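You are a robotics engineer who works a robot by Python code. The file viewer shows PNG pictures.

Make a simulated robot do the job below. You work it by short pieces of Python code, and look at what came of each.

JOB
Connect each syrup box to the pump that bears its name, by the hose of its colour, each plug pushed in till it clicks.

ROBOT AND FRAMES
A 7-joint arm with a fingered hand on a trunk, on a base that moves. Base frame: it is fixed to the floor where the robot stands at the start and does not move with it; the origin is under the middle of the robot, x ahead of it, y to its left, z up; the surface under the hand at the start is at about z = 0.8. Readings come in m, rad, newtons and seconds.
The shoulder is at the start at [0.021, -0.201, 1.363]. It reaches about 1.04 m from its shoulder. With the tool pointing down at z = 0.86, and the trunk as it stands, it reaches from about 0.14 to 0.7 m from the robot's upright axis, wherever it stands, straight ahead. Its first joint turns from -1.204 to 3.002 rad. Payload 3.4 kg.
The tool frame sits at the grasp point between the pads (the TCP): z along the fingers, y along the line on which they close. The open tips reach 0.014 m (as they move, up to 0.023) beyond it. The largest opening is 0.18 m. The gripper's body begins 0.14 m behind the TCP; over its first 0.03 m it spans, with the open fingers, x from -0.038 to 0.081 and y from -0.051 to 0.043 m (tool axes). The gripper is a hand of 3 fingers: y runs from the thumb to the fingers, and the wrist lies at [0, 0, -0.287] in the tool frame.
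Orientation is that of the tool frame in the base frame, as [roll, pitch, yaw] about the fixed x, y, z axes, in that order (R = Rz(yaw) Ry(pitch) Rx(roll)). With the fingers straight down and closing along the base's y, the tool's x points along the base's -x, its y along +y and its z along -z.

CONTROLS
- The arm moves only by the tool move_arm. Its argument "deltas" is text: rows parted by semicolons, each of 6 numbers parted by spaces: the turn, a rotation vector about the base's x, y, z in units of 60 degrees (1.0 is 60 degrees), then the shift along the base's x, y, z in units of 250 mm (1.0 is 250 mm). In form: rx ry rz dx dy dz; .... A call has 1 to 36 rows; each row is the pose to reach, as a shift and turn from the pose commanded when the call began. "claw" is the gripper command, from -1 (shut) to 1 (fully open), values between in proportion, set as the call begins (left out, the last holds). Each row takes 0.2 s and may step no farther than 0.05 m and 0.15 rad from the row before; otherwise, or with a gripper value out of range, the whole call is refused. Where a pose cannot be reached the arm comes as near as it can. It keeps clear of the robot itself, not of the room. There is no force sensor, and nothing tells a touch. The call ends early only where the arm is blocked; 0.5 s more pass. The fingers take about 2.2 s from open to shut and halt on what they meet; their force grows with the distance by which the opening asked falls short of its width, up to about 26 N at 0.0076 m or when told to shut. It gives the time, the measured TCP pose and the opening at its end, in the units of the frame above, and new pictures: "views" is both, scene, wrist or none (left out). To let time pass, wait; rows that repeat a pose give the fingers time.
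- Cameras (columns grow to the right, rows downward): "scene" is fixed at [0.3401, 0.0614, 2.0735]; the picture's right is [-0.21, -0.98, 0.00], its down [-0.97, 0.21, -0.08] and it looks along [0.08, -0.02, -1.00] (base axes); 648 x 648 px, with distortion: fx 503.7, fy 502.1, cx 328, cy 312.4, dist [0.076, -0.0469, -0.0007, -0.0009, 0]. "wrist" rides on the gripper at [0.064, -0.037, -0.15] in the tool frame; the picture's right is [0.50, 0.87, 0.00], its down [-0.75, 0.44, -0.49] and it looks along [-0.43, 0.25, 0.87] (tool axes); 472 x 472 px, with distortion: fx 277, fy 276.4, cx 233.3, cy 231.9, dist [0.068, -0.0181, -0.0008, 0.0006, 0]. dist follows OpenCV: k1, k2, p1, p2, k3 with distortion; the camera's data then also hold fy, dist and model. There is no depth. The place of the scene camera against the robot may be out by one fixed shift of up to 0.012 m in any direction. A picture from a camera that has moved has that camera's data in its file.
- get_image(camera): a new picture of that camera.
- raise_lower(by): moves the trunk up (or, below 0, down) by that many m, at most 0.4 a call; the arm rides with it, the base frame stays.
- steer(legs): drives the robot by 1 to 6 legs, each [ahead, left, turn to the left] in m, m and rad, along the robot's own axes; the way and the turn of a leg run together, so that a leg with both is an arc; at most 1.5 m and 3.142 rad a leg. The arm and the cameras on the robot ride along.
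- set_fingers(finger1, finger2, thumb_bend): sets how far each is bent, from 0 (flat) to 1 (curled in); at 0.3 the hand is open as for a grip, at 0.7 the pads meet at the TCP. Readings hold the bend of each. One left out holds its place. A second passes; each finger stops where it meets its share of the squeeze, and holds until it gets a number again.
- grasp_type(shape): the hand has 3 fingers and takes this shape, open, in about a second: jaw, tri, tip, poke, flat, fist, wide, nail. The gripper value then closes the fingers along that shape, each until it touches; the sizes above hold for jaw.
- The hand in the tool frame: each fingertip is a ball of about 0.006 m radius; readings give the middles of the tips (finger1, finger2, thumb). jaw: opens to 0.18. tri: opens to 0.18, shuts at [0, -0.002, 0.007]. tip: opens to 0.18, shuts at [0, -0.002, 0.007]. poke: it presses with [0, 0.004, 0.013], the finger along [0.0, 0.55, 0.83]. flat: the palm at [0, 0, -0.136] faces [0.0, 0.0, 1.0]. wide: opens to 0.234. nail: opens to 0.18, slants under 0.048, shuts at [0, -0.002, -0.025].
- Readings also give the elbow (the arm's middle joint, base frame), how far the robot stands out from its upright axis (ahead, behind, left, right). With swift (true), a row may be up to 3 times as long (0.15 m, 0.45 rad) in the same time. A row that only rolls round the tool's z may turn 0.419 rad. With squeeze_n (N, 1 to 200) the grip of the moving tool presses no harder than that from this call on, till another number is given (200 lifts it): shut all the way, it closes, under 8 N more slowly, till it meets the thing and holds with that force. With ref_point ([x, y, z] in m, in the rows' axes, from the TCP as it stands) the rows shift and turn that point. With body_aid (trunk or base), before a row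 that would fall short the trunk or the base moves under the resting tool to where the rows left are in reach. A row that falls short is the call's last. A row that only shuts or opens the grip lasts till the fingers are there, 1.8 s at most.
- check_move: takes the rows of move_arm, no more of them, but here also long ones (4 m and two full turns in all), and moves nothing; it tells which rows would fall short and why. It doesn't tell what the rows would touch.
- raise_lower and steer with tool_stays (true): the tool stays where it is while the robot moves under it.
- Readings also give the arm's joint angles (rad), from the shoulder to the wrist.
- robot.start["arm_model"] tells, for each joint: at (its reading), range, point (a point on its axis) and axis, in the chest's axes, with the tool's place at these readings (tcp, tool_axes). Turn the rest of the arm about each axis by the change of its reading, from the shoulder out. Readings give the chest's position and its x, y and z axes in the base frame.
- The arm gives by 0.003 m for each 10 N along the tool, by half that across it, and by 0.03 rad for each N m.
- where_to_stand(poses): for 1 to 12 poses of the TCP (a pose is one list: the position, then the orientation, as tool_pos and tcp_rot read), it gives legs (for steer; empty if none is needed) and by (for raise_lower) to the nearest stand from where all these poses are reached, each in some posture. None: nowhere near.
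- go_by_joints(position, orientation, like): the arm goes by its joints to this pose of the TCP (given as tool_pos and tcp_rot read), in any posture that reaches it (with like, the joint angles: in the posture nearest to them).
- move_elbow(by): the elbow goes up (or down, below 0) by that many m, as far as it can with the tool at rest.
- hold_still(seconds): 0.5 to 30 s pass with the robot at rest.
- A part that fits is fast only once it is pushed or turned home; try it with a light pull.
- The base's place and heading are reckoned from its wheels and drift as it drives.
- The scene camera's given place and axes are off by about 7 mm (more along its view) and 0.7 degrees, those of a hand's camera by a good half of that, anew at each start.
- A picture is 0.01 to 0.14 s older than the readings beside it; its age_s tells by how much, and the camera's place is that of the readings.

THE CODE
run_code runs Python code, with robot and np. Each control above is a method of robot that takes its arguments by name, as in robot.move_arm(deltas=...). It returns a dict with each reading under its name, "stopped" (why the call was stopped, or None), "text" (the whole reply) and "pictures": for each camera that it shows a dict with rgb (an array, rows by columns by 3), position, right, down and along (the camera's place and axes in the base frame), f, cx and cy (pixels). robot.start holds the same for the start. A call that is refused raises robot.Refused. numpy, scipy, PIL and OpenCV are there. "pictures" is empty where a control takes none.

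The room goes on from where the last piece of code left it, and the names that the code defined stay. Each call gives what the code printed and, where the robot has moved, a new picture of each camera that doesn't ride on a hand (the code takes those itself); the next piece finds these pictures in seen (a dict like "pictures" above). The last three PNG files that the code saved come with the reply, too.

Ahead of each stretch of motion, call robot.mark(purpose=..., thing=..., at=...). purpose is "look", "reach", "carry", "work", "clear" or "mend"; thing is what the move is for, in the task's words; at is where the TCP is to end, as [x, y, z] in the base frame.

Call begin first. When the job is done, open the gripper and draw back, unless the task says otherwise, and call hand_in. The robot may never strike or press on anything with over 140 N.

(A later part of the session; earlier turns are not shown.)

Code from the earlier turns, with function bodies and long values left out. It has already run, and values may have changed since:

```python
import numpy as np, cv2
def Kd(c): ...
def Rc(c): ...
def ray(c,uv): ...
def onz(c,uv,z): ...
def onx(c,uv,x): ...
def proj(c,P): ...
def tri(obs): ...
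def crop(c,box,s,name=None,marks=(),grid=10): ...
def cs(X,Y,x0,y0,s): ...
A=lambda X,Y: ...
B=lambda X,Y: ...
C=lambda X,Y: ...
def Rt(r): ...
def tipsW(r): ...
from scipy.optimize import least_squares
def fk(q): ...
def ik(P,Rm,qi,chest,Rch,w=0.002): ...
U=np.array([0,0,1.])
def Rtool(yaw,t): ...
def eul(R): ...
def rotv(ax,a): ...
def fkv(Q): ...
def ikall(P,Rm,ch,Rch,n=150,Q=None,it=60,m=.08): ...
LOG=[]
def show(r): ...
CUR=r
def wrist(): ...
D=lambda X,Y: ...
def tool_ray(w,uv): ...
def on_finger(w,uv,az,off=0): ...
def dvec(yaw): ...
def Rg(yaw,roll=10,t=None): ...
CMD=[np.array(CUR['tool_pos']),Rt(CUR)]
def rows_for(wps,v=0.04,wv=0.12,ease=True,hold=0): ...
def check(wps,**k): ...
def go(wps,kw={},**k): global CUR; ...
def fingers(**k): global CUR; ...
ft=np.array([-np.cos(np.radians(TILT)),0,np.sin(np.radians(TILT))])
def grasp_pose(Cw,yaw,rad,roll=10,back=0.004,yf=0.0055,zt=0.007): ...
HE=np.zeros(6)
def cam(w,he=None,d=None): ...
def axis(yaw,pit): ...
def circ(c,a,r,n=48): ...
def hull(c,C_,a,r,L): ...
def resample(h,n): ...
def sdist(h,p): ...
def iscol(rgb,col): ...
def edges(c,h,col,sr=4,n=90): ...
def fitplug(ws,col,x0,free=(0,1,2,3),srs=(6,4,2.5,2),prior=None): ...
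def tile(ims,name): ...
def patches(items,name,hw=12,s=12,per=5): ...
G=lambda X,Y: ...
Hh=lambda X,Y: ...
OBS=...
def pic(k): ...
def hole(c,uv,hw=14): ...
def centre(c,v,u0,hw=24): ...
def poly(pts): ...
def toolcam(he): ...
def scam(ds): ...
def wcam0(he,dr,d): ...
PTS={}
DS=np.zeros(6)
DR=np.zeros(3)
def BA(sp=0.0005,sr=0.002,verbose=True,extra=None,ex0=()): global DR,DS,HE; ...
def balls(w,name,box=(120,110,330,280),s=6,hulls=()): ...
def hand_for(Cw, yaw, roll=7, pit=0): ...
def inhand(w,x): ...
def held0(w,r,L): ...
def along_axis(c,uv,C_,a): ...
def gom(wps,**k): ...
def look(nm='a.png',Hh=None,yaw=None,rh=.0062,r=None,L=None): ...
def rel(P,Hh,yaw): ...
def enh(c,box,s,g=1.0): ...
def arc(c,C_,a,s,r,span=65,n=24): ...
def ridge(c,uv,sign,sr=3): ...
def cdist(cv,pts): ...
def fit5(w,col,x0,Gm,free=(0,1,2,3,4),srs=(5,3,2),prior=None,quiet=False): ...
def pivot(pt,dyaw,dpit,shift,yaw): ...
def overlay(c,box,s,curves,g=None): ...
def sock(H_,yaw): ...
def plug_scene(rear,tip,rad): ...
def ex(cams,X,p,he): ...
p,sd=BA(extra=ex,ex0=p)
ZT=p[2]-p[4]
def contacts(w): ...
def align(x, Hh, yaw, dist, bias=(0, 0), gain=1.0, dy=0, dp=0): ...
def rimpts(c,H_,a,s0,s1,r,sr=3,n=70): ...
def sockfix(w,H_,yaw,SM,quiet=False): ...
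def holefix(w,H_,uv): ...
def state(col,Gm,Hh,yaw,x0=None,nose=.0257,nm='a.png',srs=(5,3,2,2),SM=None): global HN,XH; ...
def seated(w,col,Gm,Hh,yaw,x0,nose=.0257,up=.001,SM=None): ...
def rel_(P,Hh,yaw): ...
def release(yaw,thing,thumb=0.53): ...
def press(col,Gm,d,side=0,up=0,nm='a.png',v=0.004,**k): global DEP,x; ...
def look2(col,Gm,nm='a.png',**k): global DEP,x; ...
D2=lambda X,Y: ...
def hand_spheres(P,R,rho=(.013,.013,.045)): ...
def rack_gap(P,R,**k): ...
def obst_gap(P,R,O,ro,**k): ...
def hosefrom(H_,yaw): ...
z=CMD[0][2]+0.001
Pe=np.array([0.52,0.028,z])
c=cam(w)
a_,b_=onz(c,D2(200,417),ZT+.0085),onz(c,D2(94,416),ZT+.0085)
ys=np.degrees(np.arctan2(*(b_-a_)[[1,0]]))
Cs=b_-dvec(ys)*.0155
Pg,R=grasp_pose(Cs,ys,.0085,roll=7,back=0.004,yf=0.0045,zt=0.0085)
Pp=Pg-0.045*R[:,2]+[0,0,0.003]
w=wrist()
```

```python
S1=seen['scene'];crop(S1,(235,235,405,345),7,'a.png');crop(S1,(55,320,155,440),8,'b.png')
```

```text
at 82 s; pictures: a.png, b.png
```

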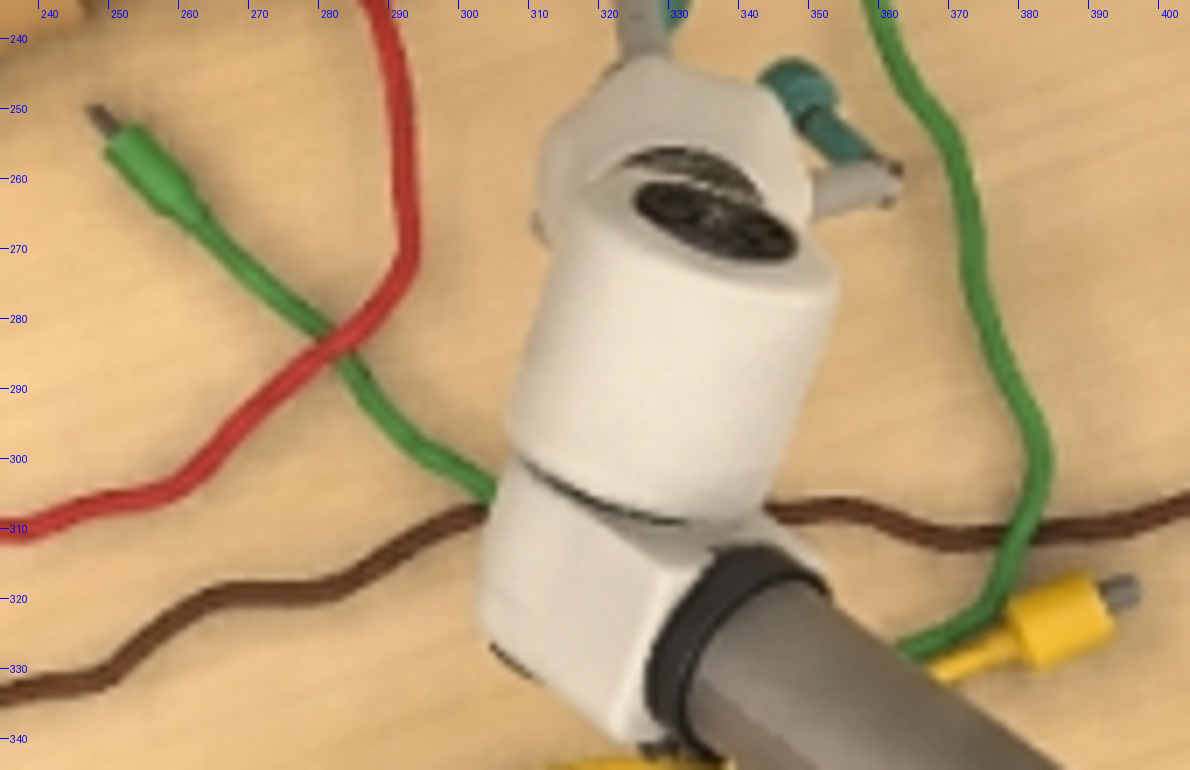

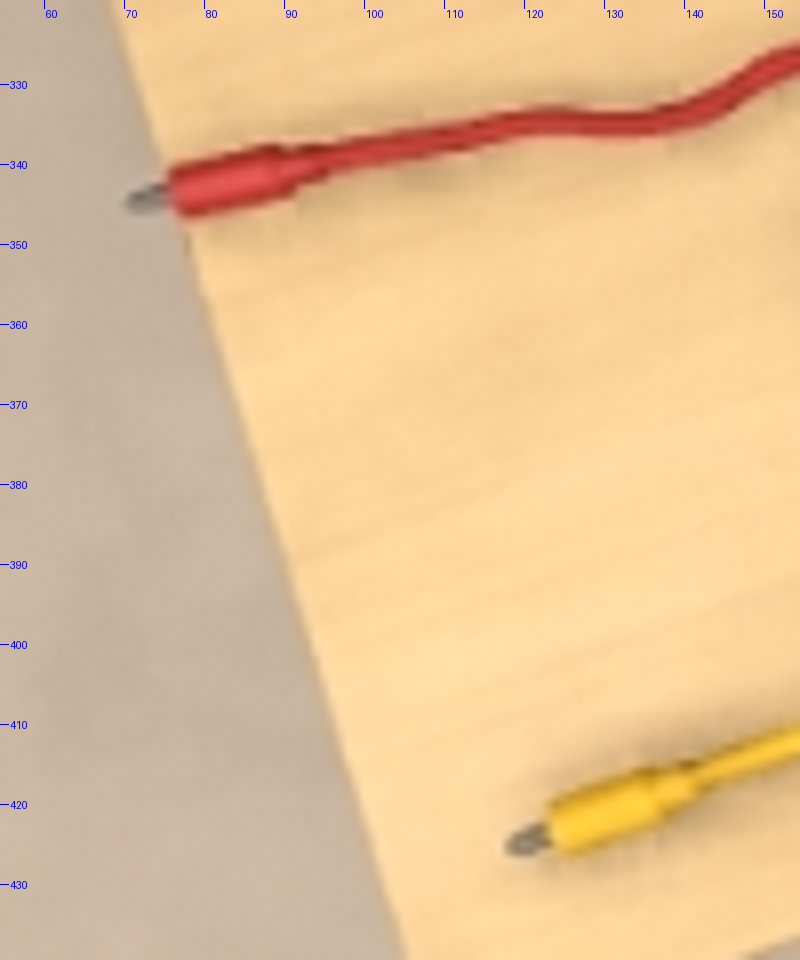

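```python
Z=lambda X,Y:cs(X,Y,235,235,7)
a_,b_,ys=plug_scene(Z(176,203),Z(90,106),.0085);Cs=b_-dvec(ys)*.029;print(a_,b_,ys,Cs)
Pg,R=grasp_pose(Cs,ys,.0085,roll=7,back=0.004,yf=0.0045,zt=0.0085)
print(rack_gap(Pg,R,rho=(.012,.012,.036)),obst_gap(Pg,R,*hosefrom(PTS['beHole'],8),rho=(.012,.012,.036)))
Pp=Pg-0.045*R[:,2]+[0,0,0.003]
robot.mark(purpose='reach',thing='small plug of the green hose',at=[float(v) for v in Pg])
go([(np.array([0.575,0.07,0.895]),Rg(0,7)),(Pp,R)],v=0.035)
w=wrist();crop(w,(0,0,472,472),2,'a.png',grid=20)
xs,Es=fitplug([w],'green',[*Cs,np.radians(ys),0,.0084,.028],free=(0,1,3,6),srs=(8,5,3,2))
```

```text
[0.6032 0.1797 0.8097] [0.6442 0.2033 0.8097] 29.859408934960047 [0.619  0.1888 0.8097]
(np.float64(0.0615), np.float64(0.0001)) 0.0194
t 84.3 stopped None pos [0.5935, 0.1785, 0.8622] err mm [1.1 0.2 1. ] rot err [0.006 0.003 0.001] q [1.304, 1.094, -1.892, 1.735, 1.248, -0.564, -1.155] tips [[0.0112, 0.006, 0.0076], [-0.0106, 0.0066, 0.0072], [0.0001, -0.0368, 0.0067]]
wrist pic 39
green C [0.618  0.1882 0.8097] yaw,pitch [31.9  0. ] r,L [0.0084 0.0305] n [79] rms 0.29
at 84 s; pictures: scene, a.png, fit.png
```

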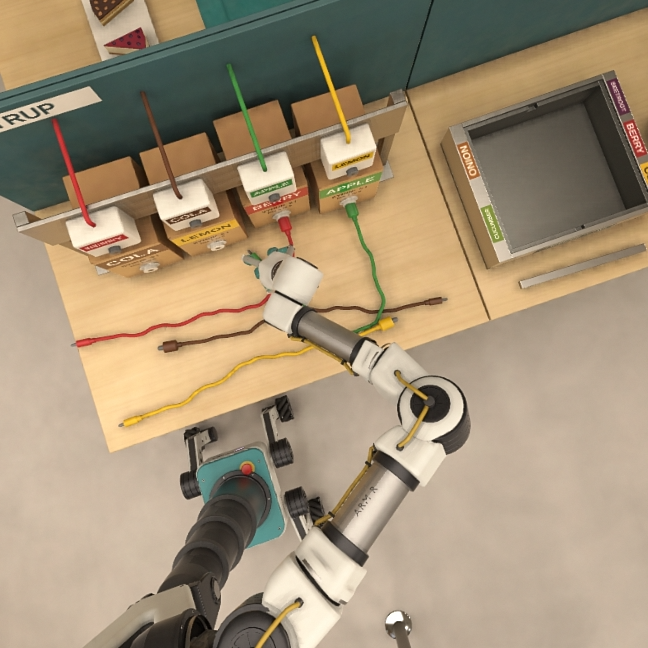

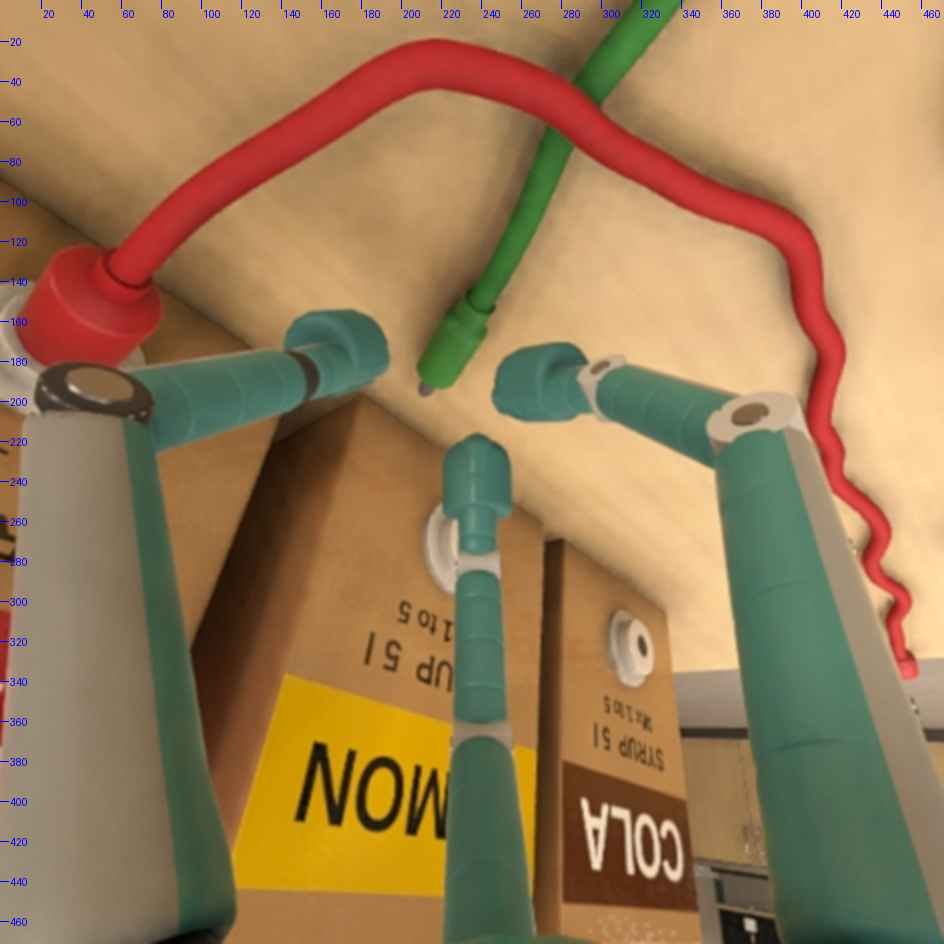

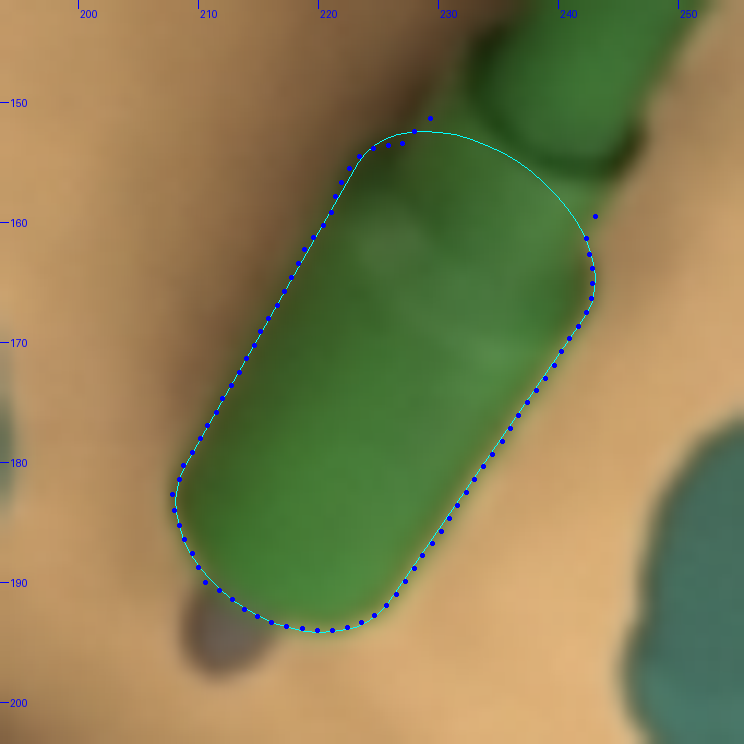

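```python
Pg,R=grasp_pose(xs[:3],np.degrees(xs[3]),.0084,roll=7,back=0.003,yf=0.0045,zt=0.0085)
off=np.array(CUR['tool_pos'])-CMD[0]
go([(Pg-0.022*R[:,2]-off*[.3,.3,1],R),(Pg-off*[.3,.3,1],R)],v=0.018);print(rel(np.array(CUR['tool_pos']),Pg,np.degrees(xs[3])))
w=wrist()
xs2,Es=fitplug([LOG[39],w],'green',xs,free=(0,1,2,3,5,6),srs=(4,3,2),prior=lambda z:np.array([(z[2]-z[5]-ZT)/.00005]))
balls(w,'a.png',hulls=[hull(cam(w),xs2[:3],axis(xs2[3],0),*xs2[5:])]);print(inhand(w,xs2))
```

```text
t 85.8 stopped None pos [0.609, 0.1912, 0.819] err mm [ 1.9 -0.8  1.5] rot err [ 0.004 -0.003 -0.   ] q [1.239, 0.993, -1.892, 1.599, 1.29, -0.496, -1.237] tips [[0.0112, 0.006, 0.0076], [-0.0106, 0.0066, 0.0072], [0.0001, -0.0368, 0.0067]]
[ 0.8 -1.6  0.6]
wrist pic 40
green C [0.618  0.1877 0.8098] yaw,pitch [31.7  0. ] r,L [0.0083 0.0313] n [80, 69] rms 0.63
(array([-0.0014, -0.0088,  0.01  ]), array([-0.889 , -0.003 ,  0.4579]))
at 86 s; pictures: scene, fit.png, a.png
```

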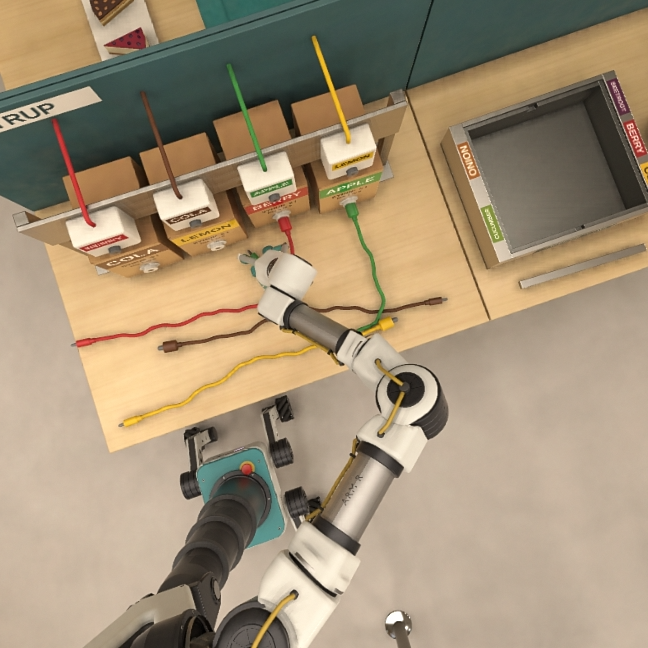

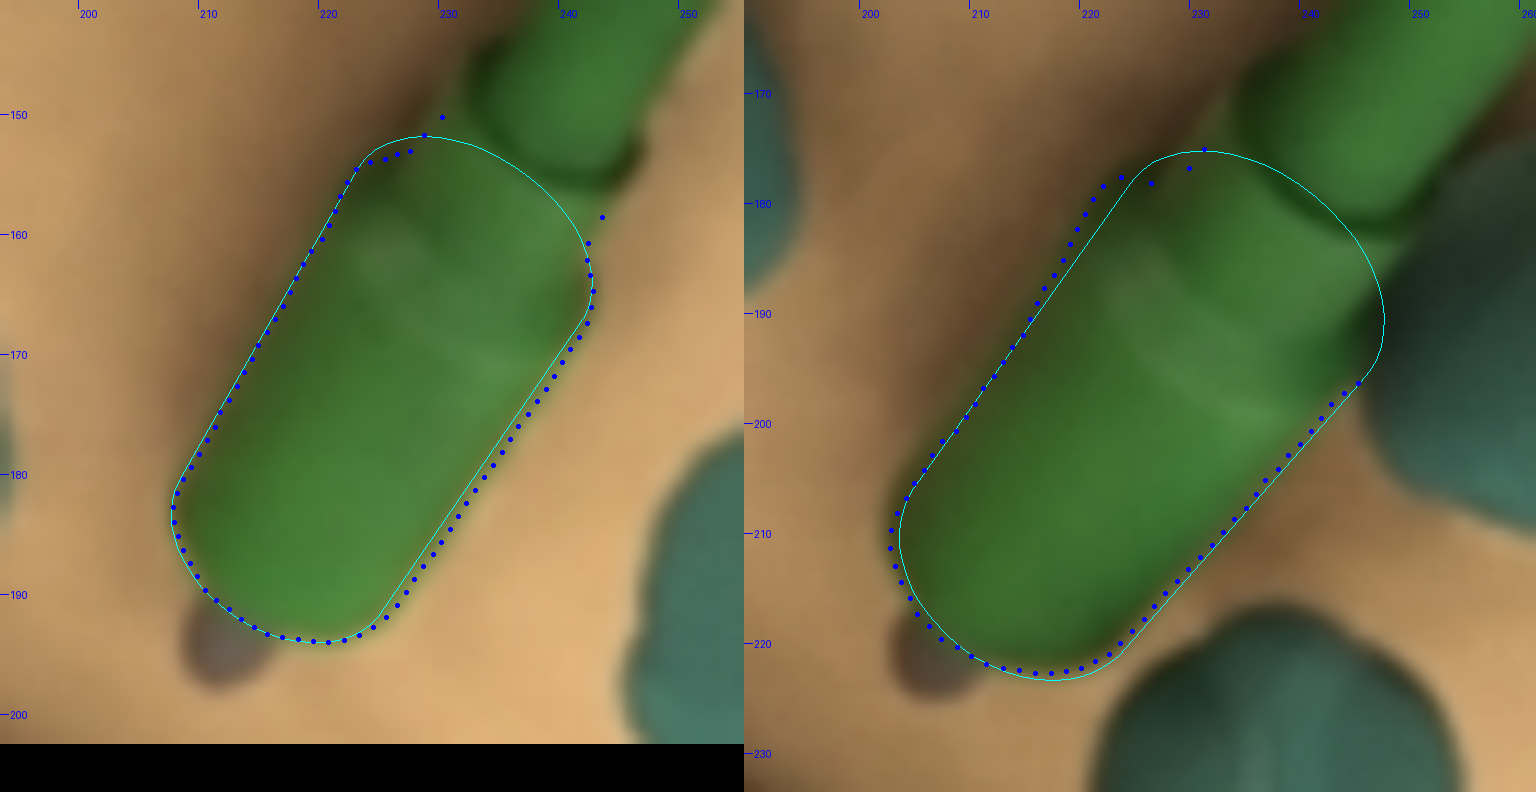

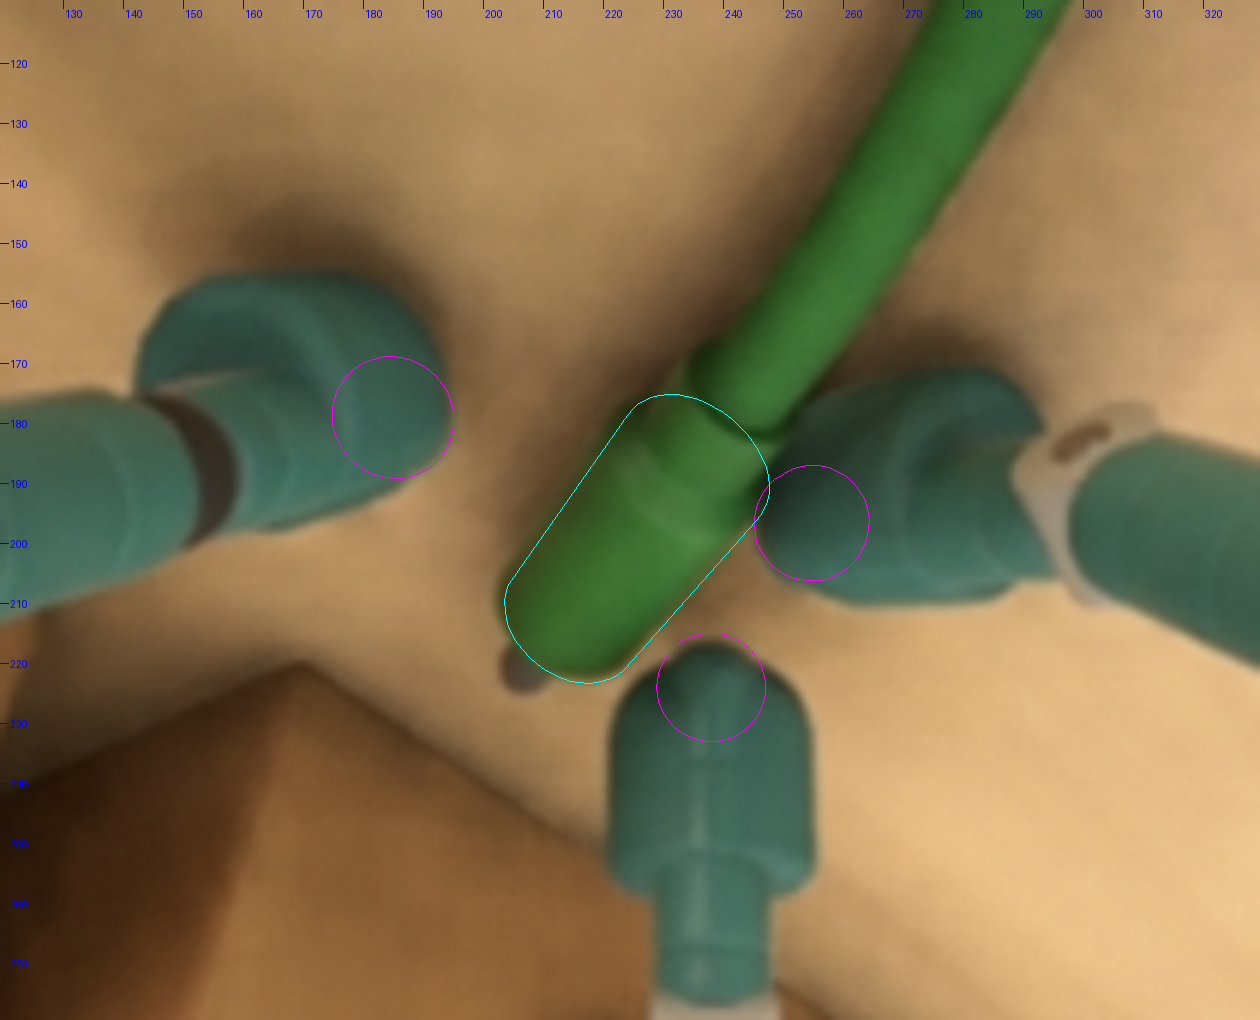

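```python
x40,_=fitplug([LOG[40]],'green',[*xs2[:5],.0084,.030],free=(0,1,3),srs=(3,2))
x39,_=fitplug([LOG[39]],'green',[*xs2[:5],.0084,.030],free=(0,1,3),srs=(3,2))
g=np.array([-.0144,.008,-.0276,.0051]);XS={39:x39,40:x40}
for sr in(3,2):
    dat=[]
    for k,xx in XS.items():
        c=cam(LOG[k]);a=axis(xx[3],0);dat.append((c,xx[:3],a,ridge(c,arc(c,xx[:3],a,*g[:2],55),1,sr),ridge(c,arc(c,xx[:3],a,*g[2:]),-1,sr)))
    s=least_squares(lambda g:np.concatenate([np.r_[cdist(arc(c,C_,a,*g[:2],85,60),r1),cdist(arc(c,C_,a,*g[2:],85,60),r2)] for c,C_,a,r1,r2 in dat]+[[(g[1]-.0079)/.00005,(g[3]-.0051)/.00005]]),g,x_scale=.001,loss='soft_l1',f_scale=.4);g=s.x
print(g,np.sqrt(np.mean(s.fun**2)),[(len(d[3]),len(d[4])) for d in dat]);GS=np.r_[.0084,.030,g]
a=axis(x40[3],0);C_=x40[:3]
i1=overlay(cam(LOG[40]),(195,160,265,235),10,[circ(C_-a*.015,a,.0084),circ(C_+a*.015,a,.0084),circ(C_+a*.026,a,.0036),circ(C_+a*.029,a,.0018),circ(C_+a*g[2],a,g[3])])
fingers(finger1=0.695,finger2=0.695,thumb_bend=0.84)
w=wrist();x0=x40.copy();x0[:3]+=dvec(31.7+90)*0.003
x,im=fit5(w,'green',x0,GS,free=(0,1,3),srs=(6,4,3));x,im=fit5(w,'green',x,GS,srs=(2,2));XH=inhand(w,x);contacts(w);tile([i1,im],'a.png');balls(w,'b.png')
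```

```text
green C [0.6187 0.1878 0.8098] yaw,pitch [32.2  0. ] r,L [0.0084 0.03  ] n [71] rms 0.55
green C [0.6181 0.1882 0.8098] yaw,pitch [31.8  0. ] r,L [0.0084 0.03  ] n [79] rms 0.29
[-0.0149  0.0079 -0.0274  0.0051] 0.5317439820898384 [(20, 24), (21, 24)]
t 87.0 None pos [0.6071, 0.1918, 0.8166] bend [0.69, 0.69, 0.61] w 0.0115 tips [[0.0082, 0.004, 0.0073], [-0.0073, 0.0039, 0.0064], [-0.0003, -0.0216, 0.0049]]
wrist pic 41
C [0.6163 0.1878 0.8098] yaw,pitch [32.6  0. ] n 34 21 16 rms 0.82 in hand [-0.0024 -0.0091  0.0077] [-0.888   0.0118  0.4596]
C [0.6153 0.1865 0.8101] yaw,pitch [32.2 -3.1] n 32 22 16 rms 0.38 in hand [-0.0012 -0.0096  0.0066] [-0.8628 -0.0019  0.5056]
axial -7.8 radial 14.6 [ 2.7 13.6  4.6]
axial 5.1 radial 13.9 [-1.7 13.5 -2.8]
axial -1.7 radial 12.0 [ -0.5 -12.   -0.9]
at 87 s; pictures: scene, fit.png, a.png, b.png
```

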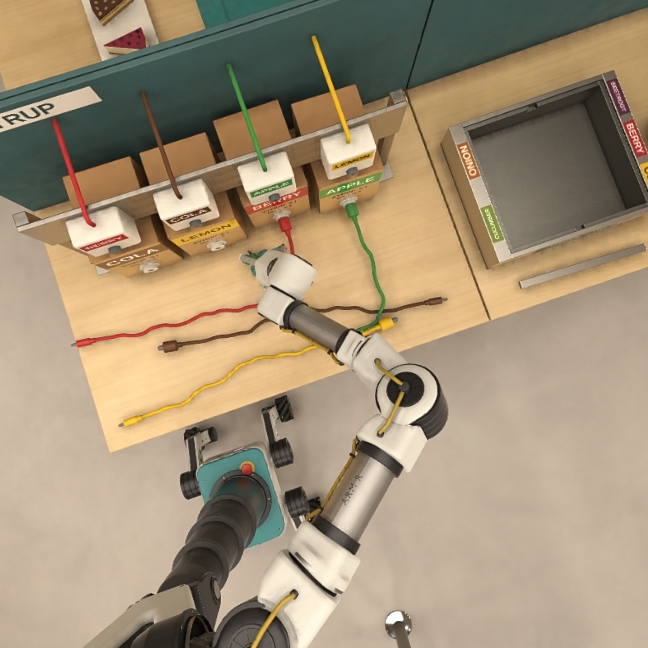

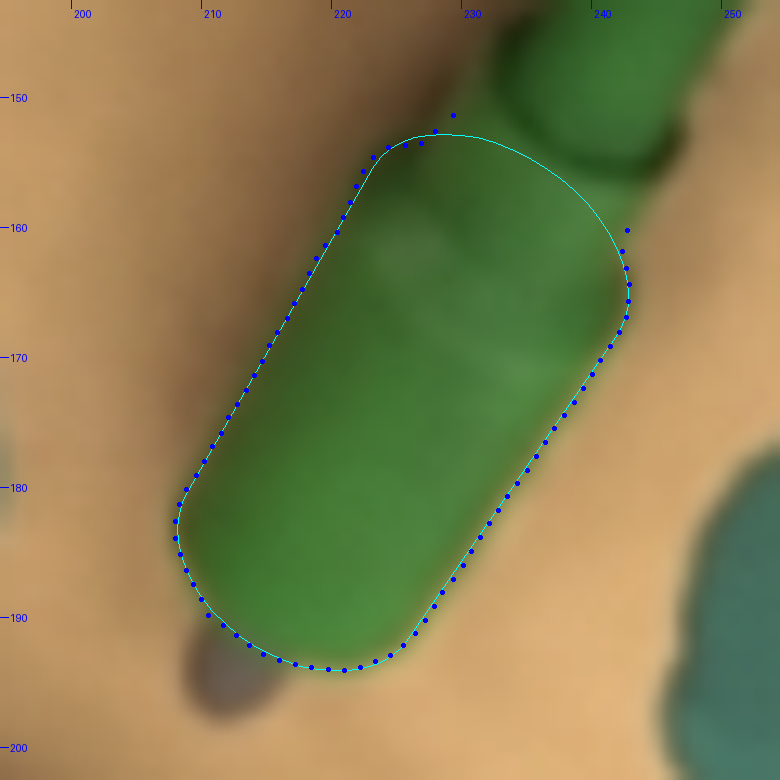

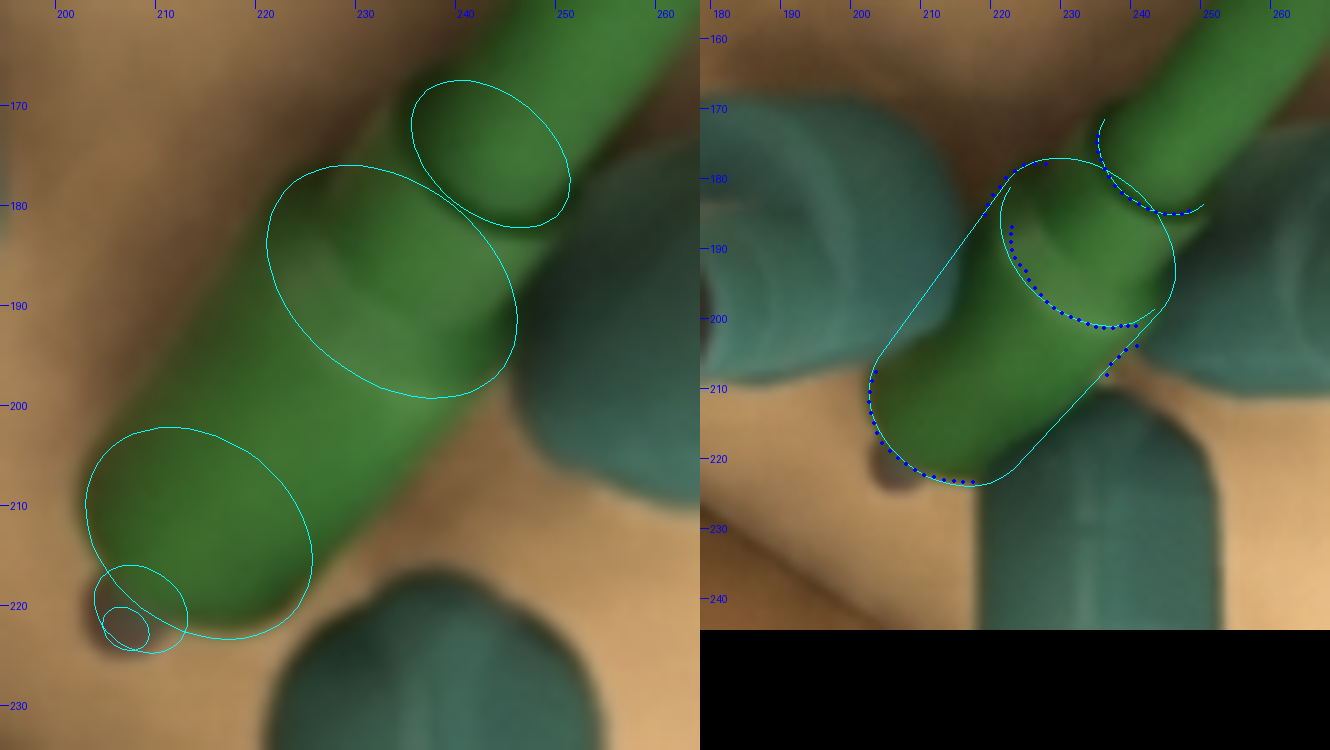

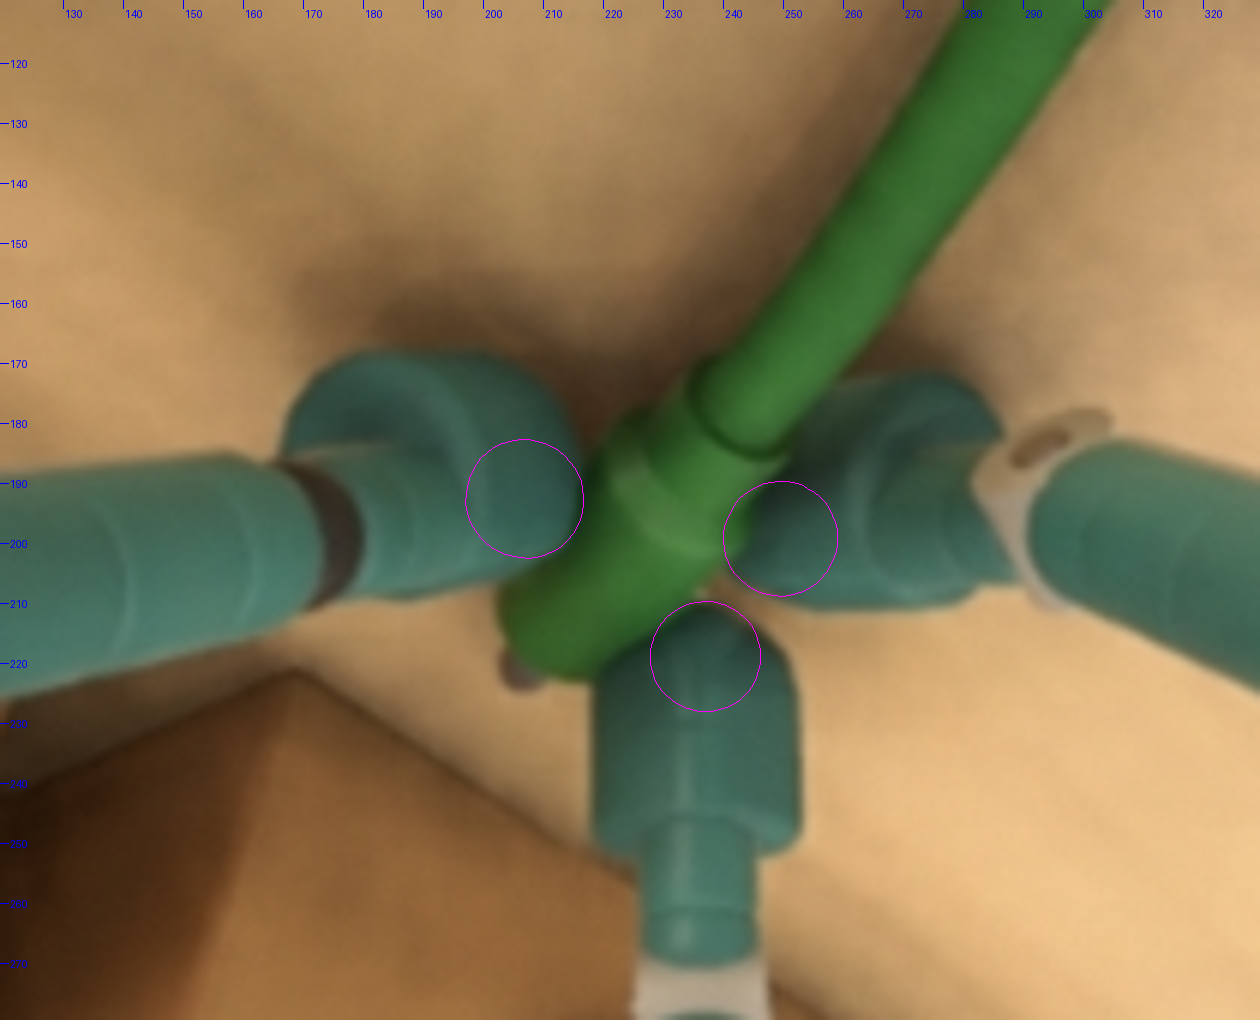

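```python
OBS['lemHole']={'S':A(676,263),'W':C(381,1279)}
Pl=tri([(scam(DS),A(676,263)),(wcam0(HE,DR,np.zeros(6)),C(381,1279))]);print(Pl)
ZP=Pl[0][2];sc=scam(DS)
PH={'lemon':onz(sc,A(676,263),ZP),'apple':onz(sc,A(211,418),ZP),'cola':onz(sc,B(759,272),ZP),'berry':onz(sc,B(274,430),ZP)};print(PH)
ch_,ah_=XH[0].copy(),ft.copy();Hh_=PH['apple'];yb=7.0
wps=[hand_for([0.608,0.183,0.85],30),hand_for([0.575,0.13,0.96],18),hand_for(Hh_-dvec(yb)*0.10+[0,0,-.005],yb),hand_for(Hh_-dvec(yb)*0.07,yb)]
check(wps)
robot.mark(purpose='carry',thing='small plug of the green hose to the APPLE pump',at=[float(v) for v in wps[-1][0]])
go(wps,v=0.035);print(CUR['bend'])
x=state('green',GS,Hh_,yb,nose=.026);contacts(LOG[-1]);crop(LOG[-1],(0,0,472,472),3,'b.png',grid=20)
```

```text
(array([ 0.7009, -0.0667,  1.0518]), [0.0002, 0.0002])
{'lemon': array([ 0.7007, -0.0666,  1.0518]), 'apple': array([0.6791, 0.1011, 1.0518]), 'cola': array([0.6576, 0.2688, 1.0518]), 'berry': array([0.6352, 0.4372, 1.0518])}
10 rows: every row is in reach
fingertips at the last pose, as now bent (base frame): [[0.6, 0.105, 1.049], [0.614, 0.106, 1.057], [0.609, 0.08, 1.052]]
t 90.0 stopped None pos [0.6057, 0.1014, 1.0604] err mm [1.3 0.5 2.1] rot err [ 0.005 -0.    -0.001] q [1.587, 1.316, -1.752, 1.969, 1.269, -0.974, -0.794] tips [[0.0071, 0.0049, 0.0067], [-0.008, 0.0043, 0.0077], [0.0003, -0.011, 0.0027]]
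[0.69, 0.69, 0.64]
wrist pic 42
C [0.6146 0.0945 1.0659] yaw,pitch [ 8.6 37.8] n 0 12 16 rms 0.34 in hand [-0.0101 -0.0072 -0.0021] [-0.9785  0.1002 -0.1805]
  centre [-64.8   1.3  14.1] nose [-44.3   1.9  30.1] dyaw,pitch 1.6 37.8 lag [-1.3 -0.3 -2.1]
axial -17.2 radial 14.9 [ 0.4 13.8  5.7]
axial -2.6 radial 15.0 [-0.5 11.7  9.4]
axial -11.4 radial 4.0 [-0.8 -2.7  2.8]
at 90 s; pictures: scene, a.png, b.png
```

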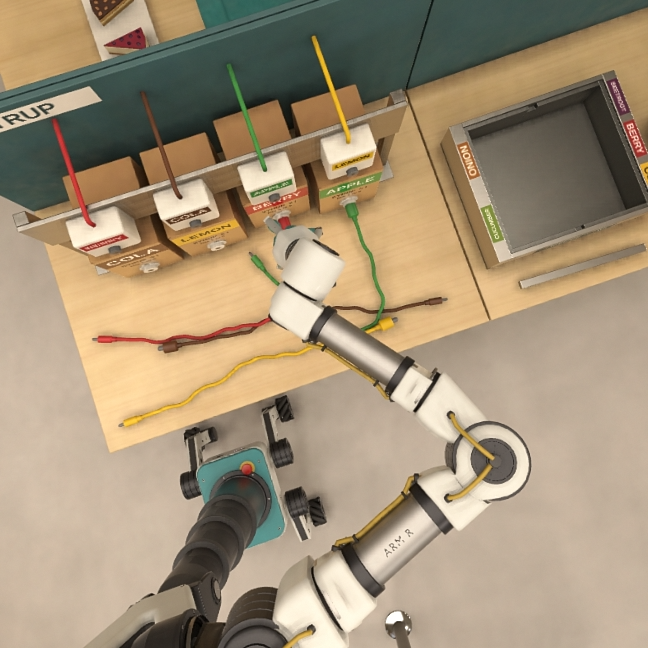

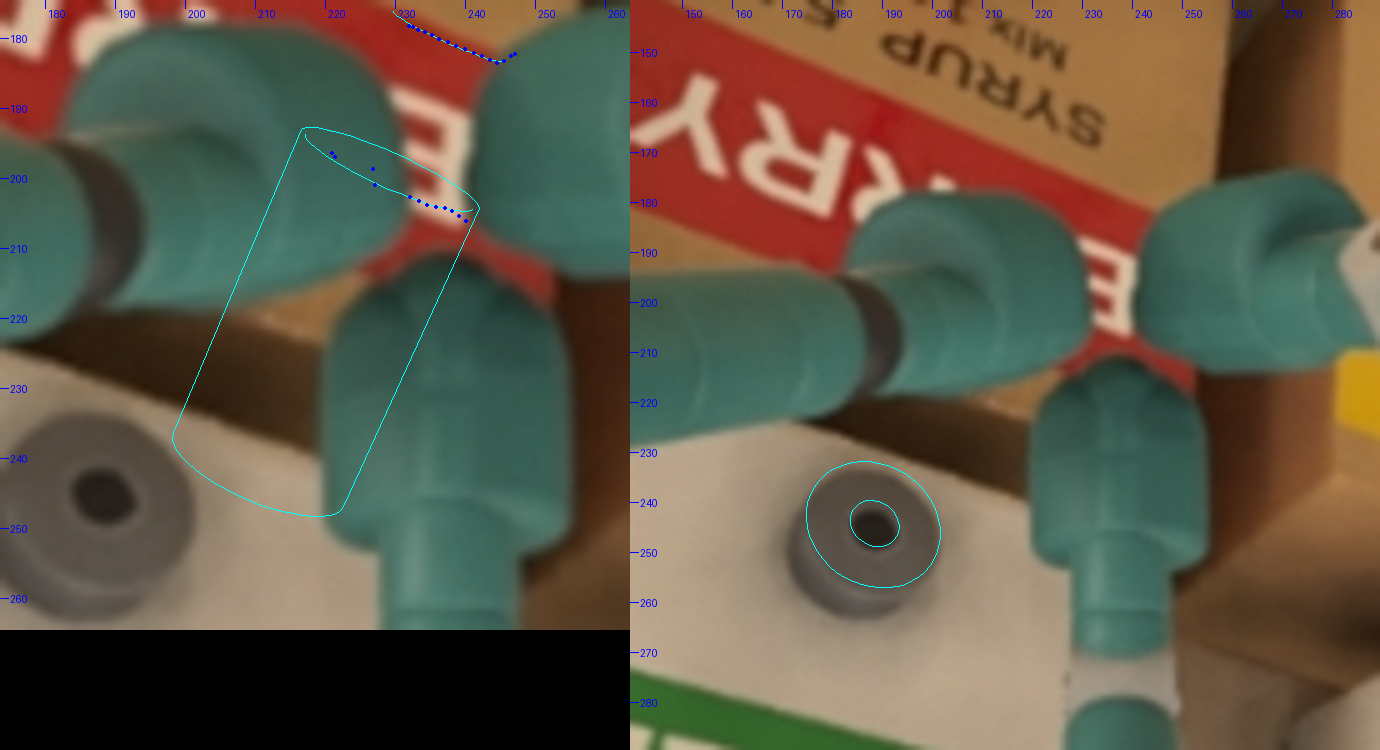

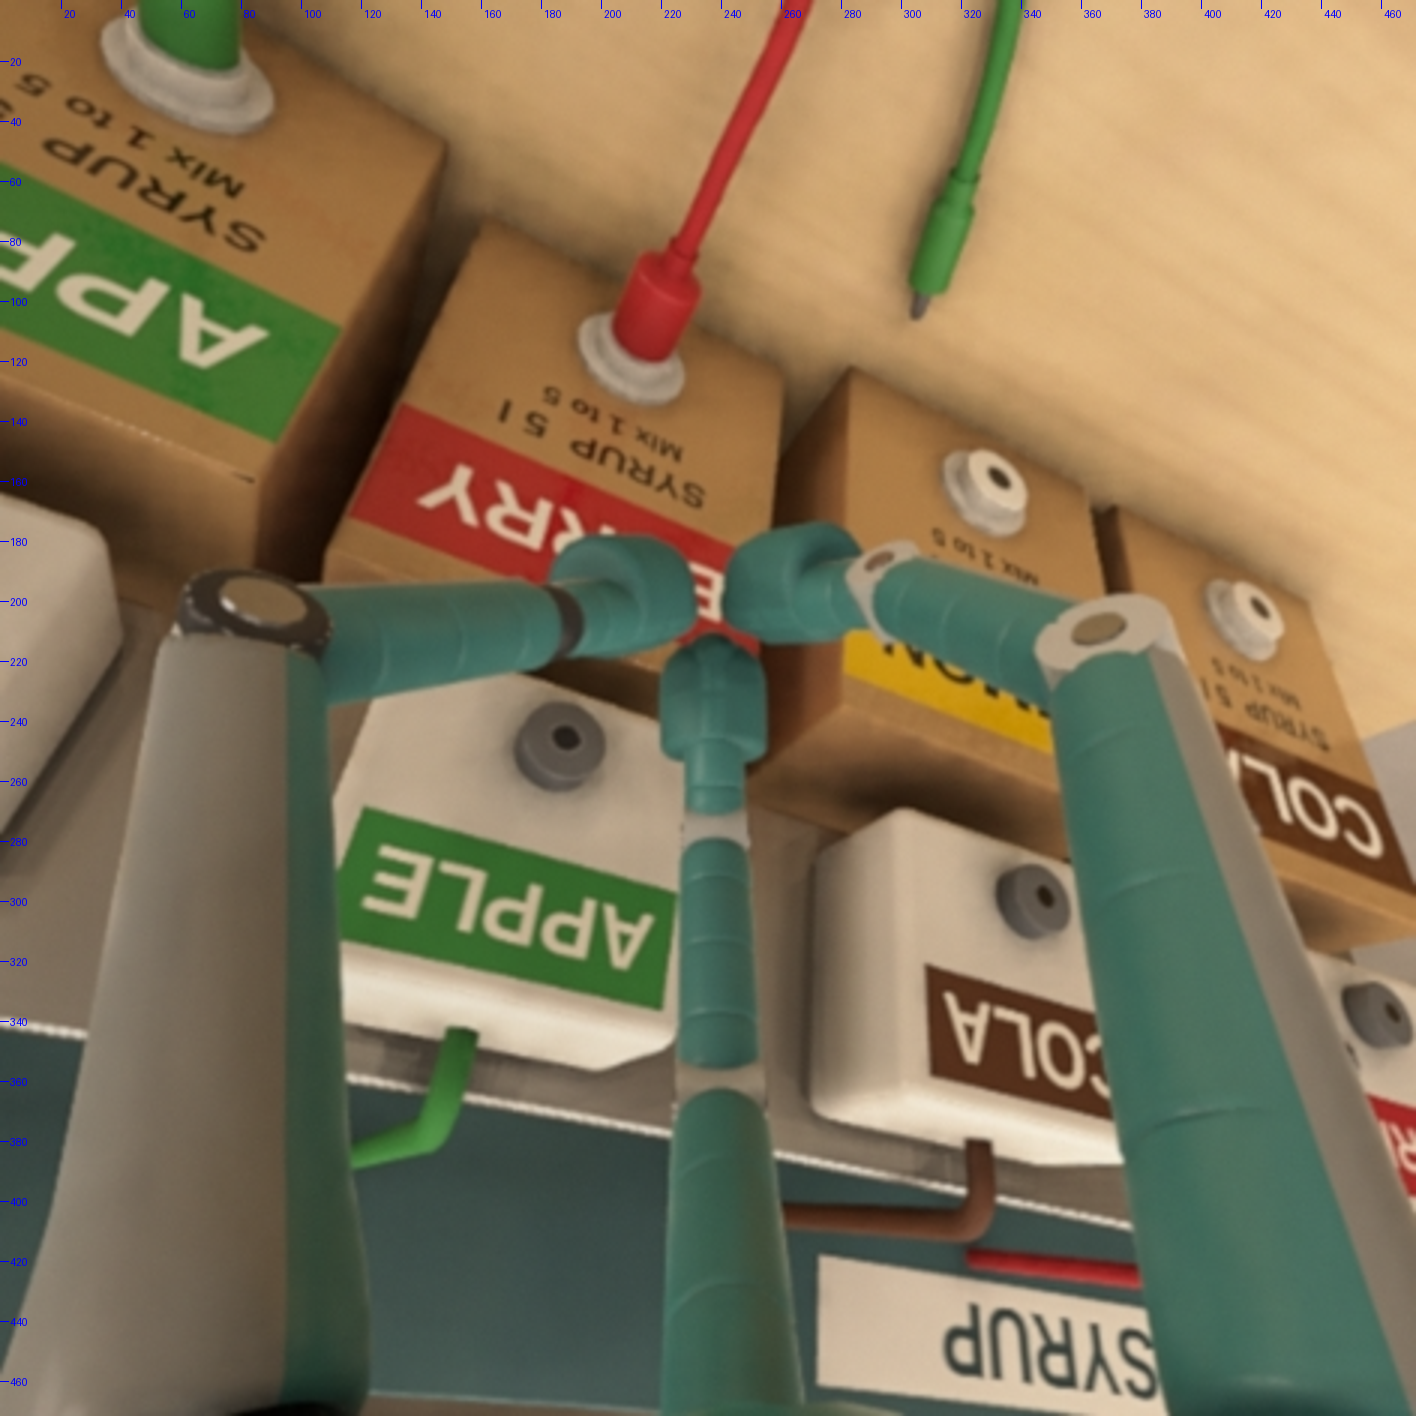

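```python
k=42
OBS['apPump']={'S':A(211,418),k:hole(LOG[k],D(566,738),10)[0]};OBS['coPump']={'S':B(759,272),k:hole(LOG[k],D(1046,896),8)[0]};OBS['bePump']={'S':B(274,430),k:hole(LOG[k],D(1392,1013),6)[0]}
OBS['lePump']=OBS.pop('lemHole')
OBS['leHole']={'S':B(886,408),k:hole(LOG[k],D(999,477),9)[0]};OBS['coHole'][k]=hole(LOG[k],D(1260,607),8)[0]
OBS['apBL'][k]=D(447,146);OBS['leBR'][k]=D(852,368);OBS['apLabLB'][k]=D(341,328);OBS['coBL'][k]=D(1309,601);OBS['coBR'][k]=D(1113,506);OBS['beBL'][k]=D(782,372)
OBS['apPLabR']={'S':A(69,407),k:None};del OBS['apPLabR']
OBS['apPLR']={'S':A(314,323),k:D(363,806)};OBS['coPLR']={'S':B(847,208),k:D(925,964)}
k=39;OBS['coHole'][k]=hole(LOG[k],D2(642,647),8)[0];OBS['leLabRB'][k]=D2(286,674);OBS['leBR'][k]=D2(363,393);OBS['coLabRB'][k]=D2(564,762);OBS['coBL'][k]=D2(666,611)
patches([(LOG[k],o[k],n) for k in(42,39) for n,o in OBS.items() if k in o],'a.png',per=6)
def ex2(cams,X,p,he):
    ps=[X[n] for n in('lePump','apPump','coPump','bePump')]
    return np.r_[ex(cams,X,p,he),np.array([q[2]-ps[0][2] for q in ps[1:]])/.0002,(ps[0]-2*ps[1]+ps[2])[:2]/.0003,(ps[1]-2*ps[2]+ps[3])[:2]/.0003]
p,sd=BA(extra=ex2,ex0=p);print(p)
```

```text
cost 59.3 nres 557 npar 180 
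HE [-0.0031 -0.0024 -0.0052  0.005   0.0046  0.0035] sd [0.0011 0.0008 0.0025 0.0017 0.0022 0.0017] 
DS [ 0.0036 -0.0008  0.0003 -0.0035 -0.      0.0084] DR [ 0.0032 -0.0004  0.0045]
S rms 0.59  [('beBR', array([-0.5,  1.5])), ('coPLR', array([ 0.7, -3.2]))]
W rms 0.27  []
0 rms 0.42 [ 0.0003  0.0004  0.0003  0.0014 -0.0021 -0.0001] [('onionA', array([-0.4, -1.3]))]
1 rms 0.17 [-0.0004 -0.0004  0.0001  0.0001  0.0002 -0.0001] []
2 rms 0.19 [-0.0003 -0.0007 -0.0003  0.0002 -0.0001 -0.0001] []
3 rms 0.14 [ 0.0004  0.0007 -0.0001 -0.0003  0.0002  0.0003] []
4 rms 0.25 [ 0.     -0.0002  0.0005 -0.0014 -0.0013  0.0004] []
13 rms 0.32 [-0.0001  0.0001  0.0001 -0.      0.      0.0007] []
17 rms 0.01 [-0.      0.     -0.      0.      0.0001  0.    ] []
39 rms 0.3 [ 0.0002 -0.0001 -0.0001 -0.0005  0.0002  0.0001] []
42 rms 0.27 [-0.0002  0.0002 -0.0006 -0.0011  0.0012 -0.0011] []
apBL [0.7033 0.0053 0.8012] [0.8 0.5 3.1]
beBR [0.7201 0.0282 0.8011] [1.  0.6 3.1]
apBR [ 0.7189 -0.1413  0.8014] [0.9 1.  3.1]
apLabRB [ 0.7177 -0.1412  0.9281] [1.  1.1 2.9]
apLabRT [ 0.7184 -0.1412  0.9823] [1.3 1.2 2.9]
apLabLB [0.7014 0.0046 0.9283] [0.8 0.6 2.9]
apHole [ 0.6975 -0.0696  0.8502] [0.6 0.6 2.9]
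beHole [0.6955 0.0996 0.8502] [0.8 0.5 2.9]
onionA [ 0.69   -0.3821  0.8945] [1.2 1.5 3.2]
onionB [ 0.7781 -0.3695  0.8957] [1.4 1.6 3.2]
tubFar [ 0.8187 -0.3365  0.8961] [1.7 1.6 3.4]
lemLabBL [ 0.7046 -0.0248  1.0823] [1.1 0.9 2.7]
lemLabBR [ 0.7153 -0.1088  1.0825] [1.1 1.1 2.8]
lemLabTR [ 0.716  -0.1092  1.1134] [1.2 1.2 2.7]
lemLabTL [ 0.7054 -0.0248  1.1133] [1.2 1.  2.7]
beBL [0.6994 0.175  0.801 ] [1.  0.7 3.1]
beLabLB [0.6977 0.1738 0.9281] [1.4 1.1 2.9]
leLabRB [0.6749 0.1976 0.9281] [1.3 1.1 2.9]
leBR [0.6773 0.1988 0.8012] [0.9 0.7 3. ]
leBL [0.6572 0.3453 0.8013] [1.5 1.3 3.1]
coBR [0.6552 0.3669 0.8012] [1.2 1.2 3.1]
coBL [0.6341 0.5127 0.8012] [1.4 1.7 3.1]
leLabLB [0.6544 0.3414 0.9282] [1.5 1.2 2.9]
coLabRB [0.6524 0.3662 0.9286] [1.1 1.2 2.9]
coLabLB [0.6297 0.5058 0.9286] [1.7 1.8 2.9]
coHole [0.6307 0.4374 0.8503] [1.1 1.3 2.9]
apPump [0.6786 0.1011 1.0524] [0.9 0.7 2.8]
coPump [0.6562 0.2695 1.0524] [0.9 1.  2.8]
bePump [0.6339 0.4379 1.0524] [1.2 1.5 2.8]
lePump [ 0.7009 -0.0673  1.0524] [1.2 1.  2.8]
leHole [0.6535 0.2694 0.8501] [0.9 1.  3. ]
apPLR [0.694  0.06   1.0827] [1.7 0.7 3. ]
coPLR [0.6697 0.2274 1.0833] [1.8 1.6 3. ]
[ 0.643  -0.099   0.8146 -1.352   0.0134  0.0299]
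at 90 s; pictures: a.png
```

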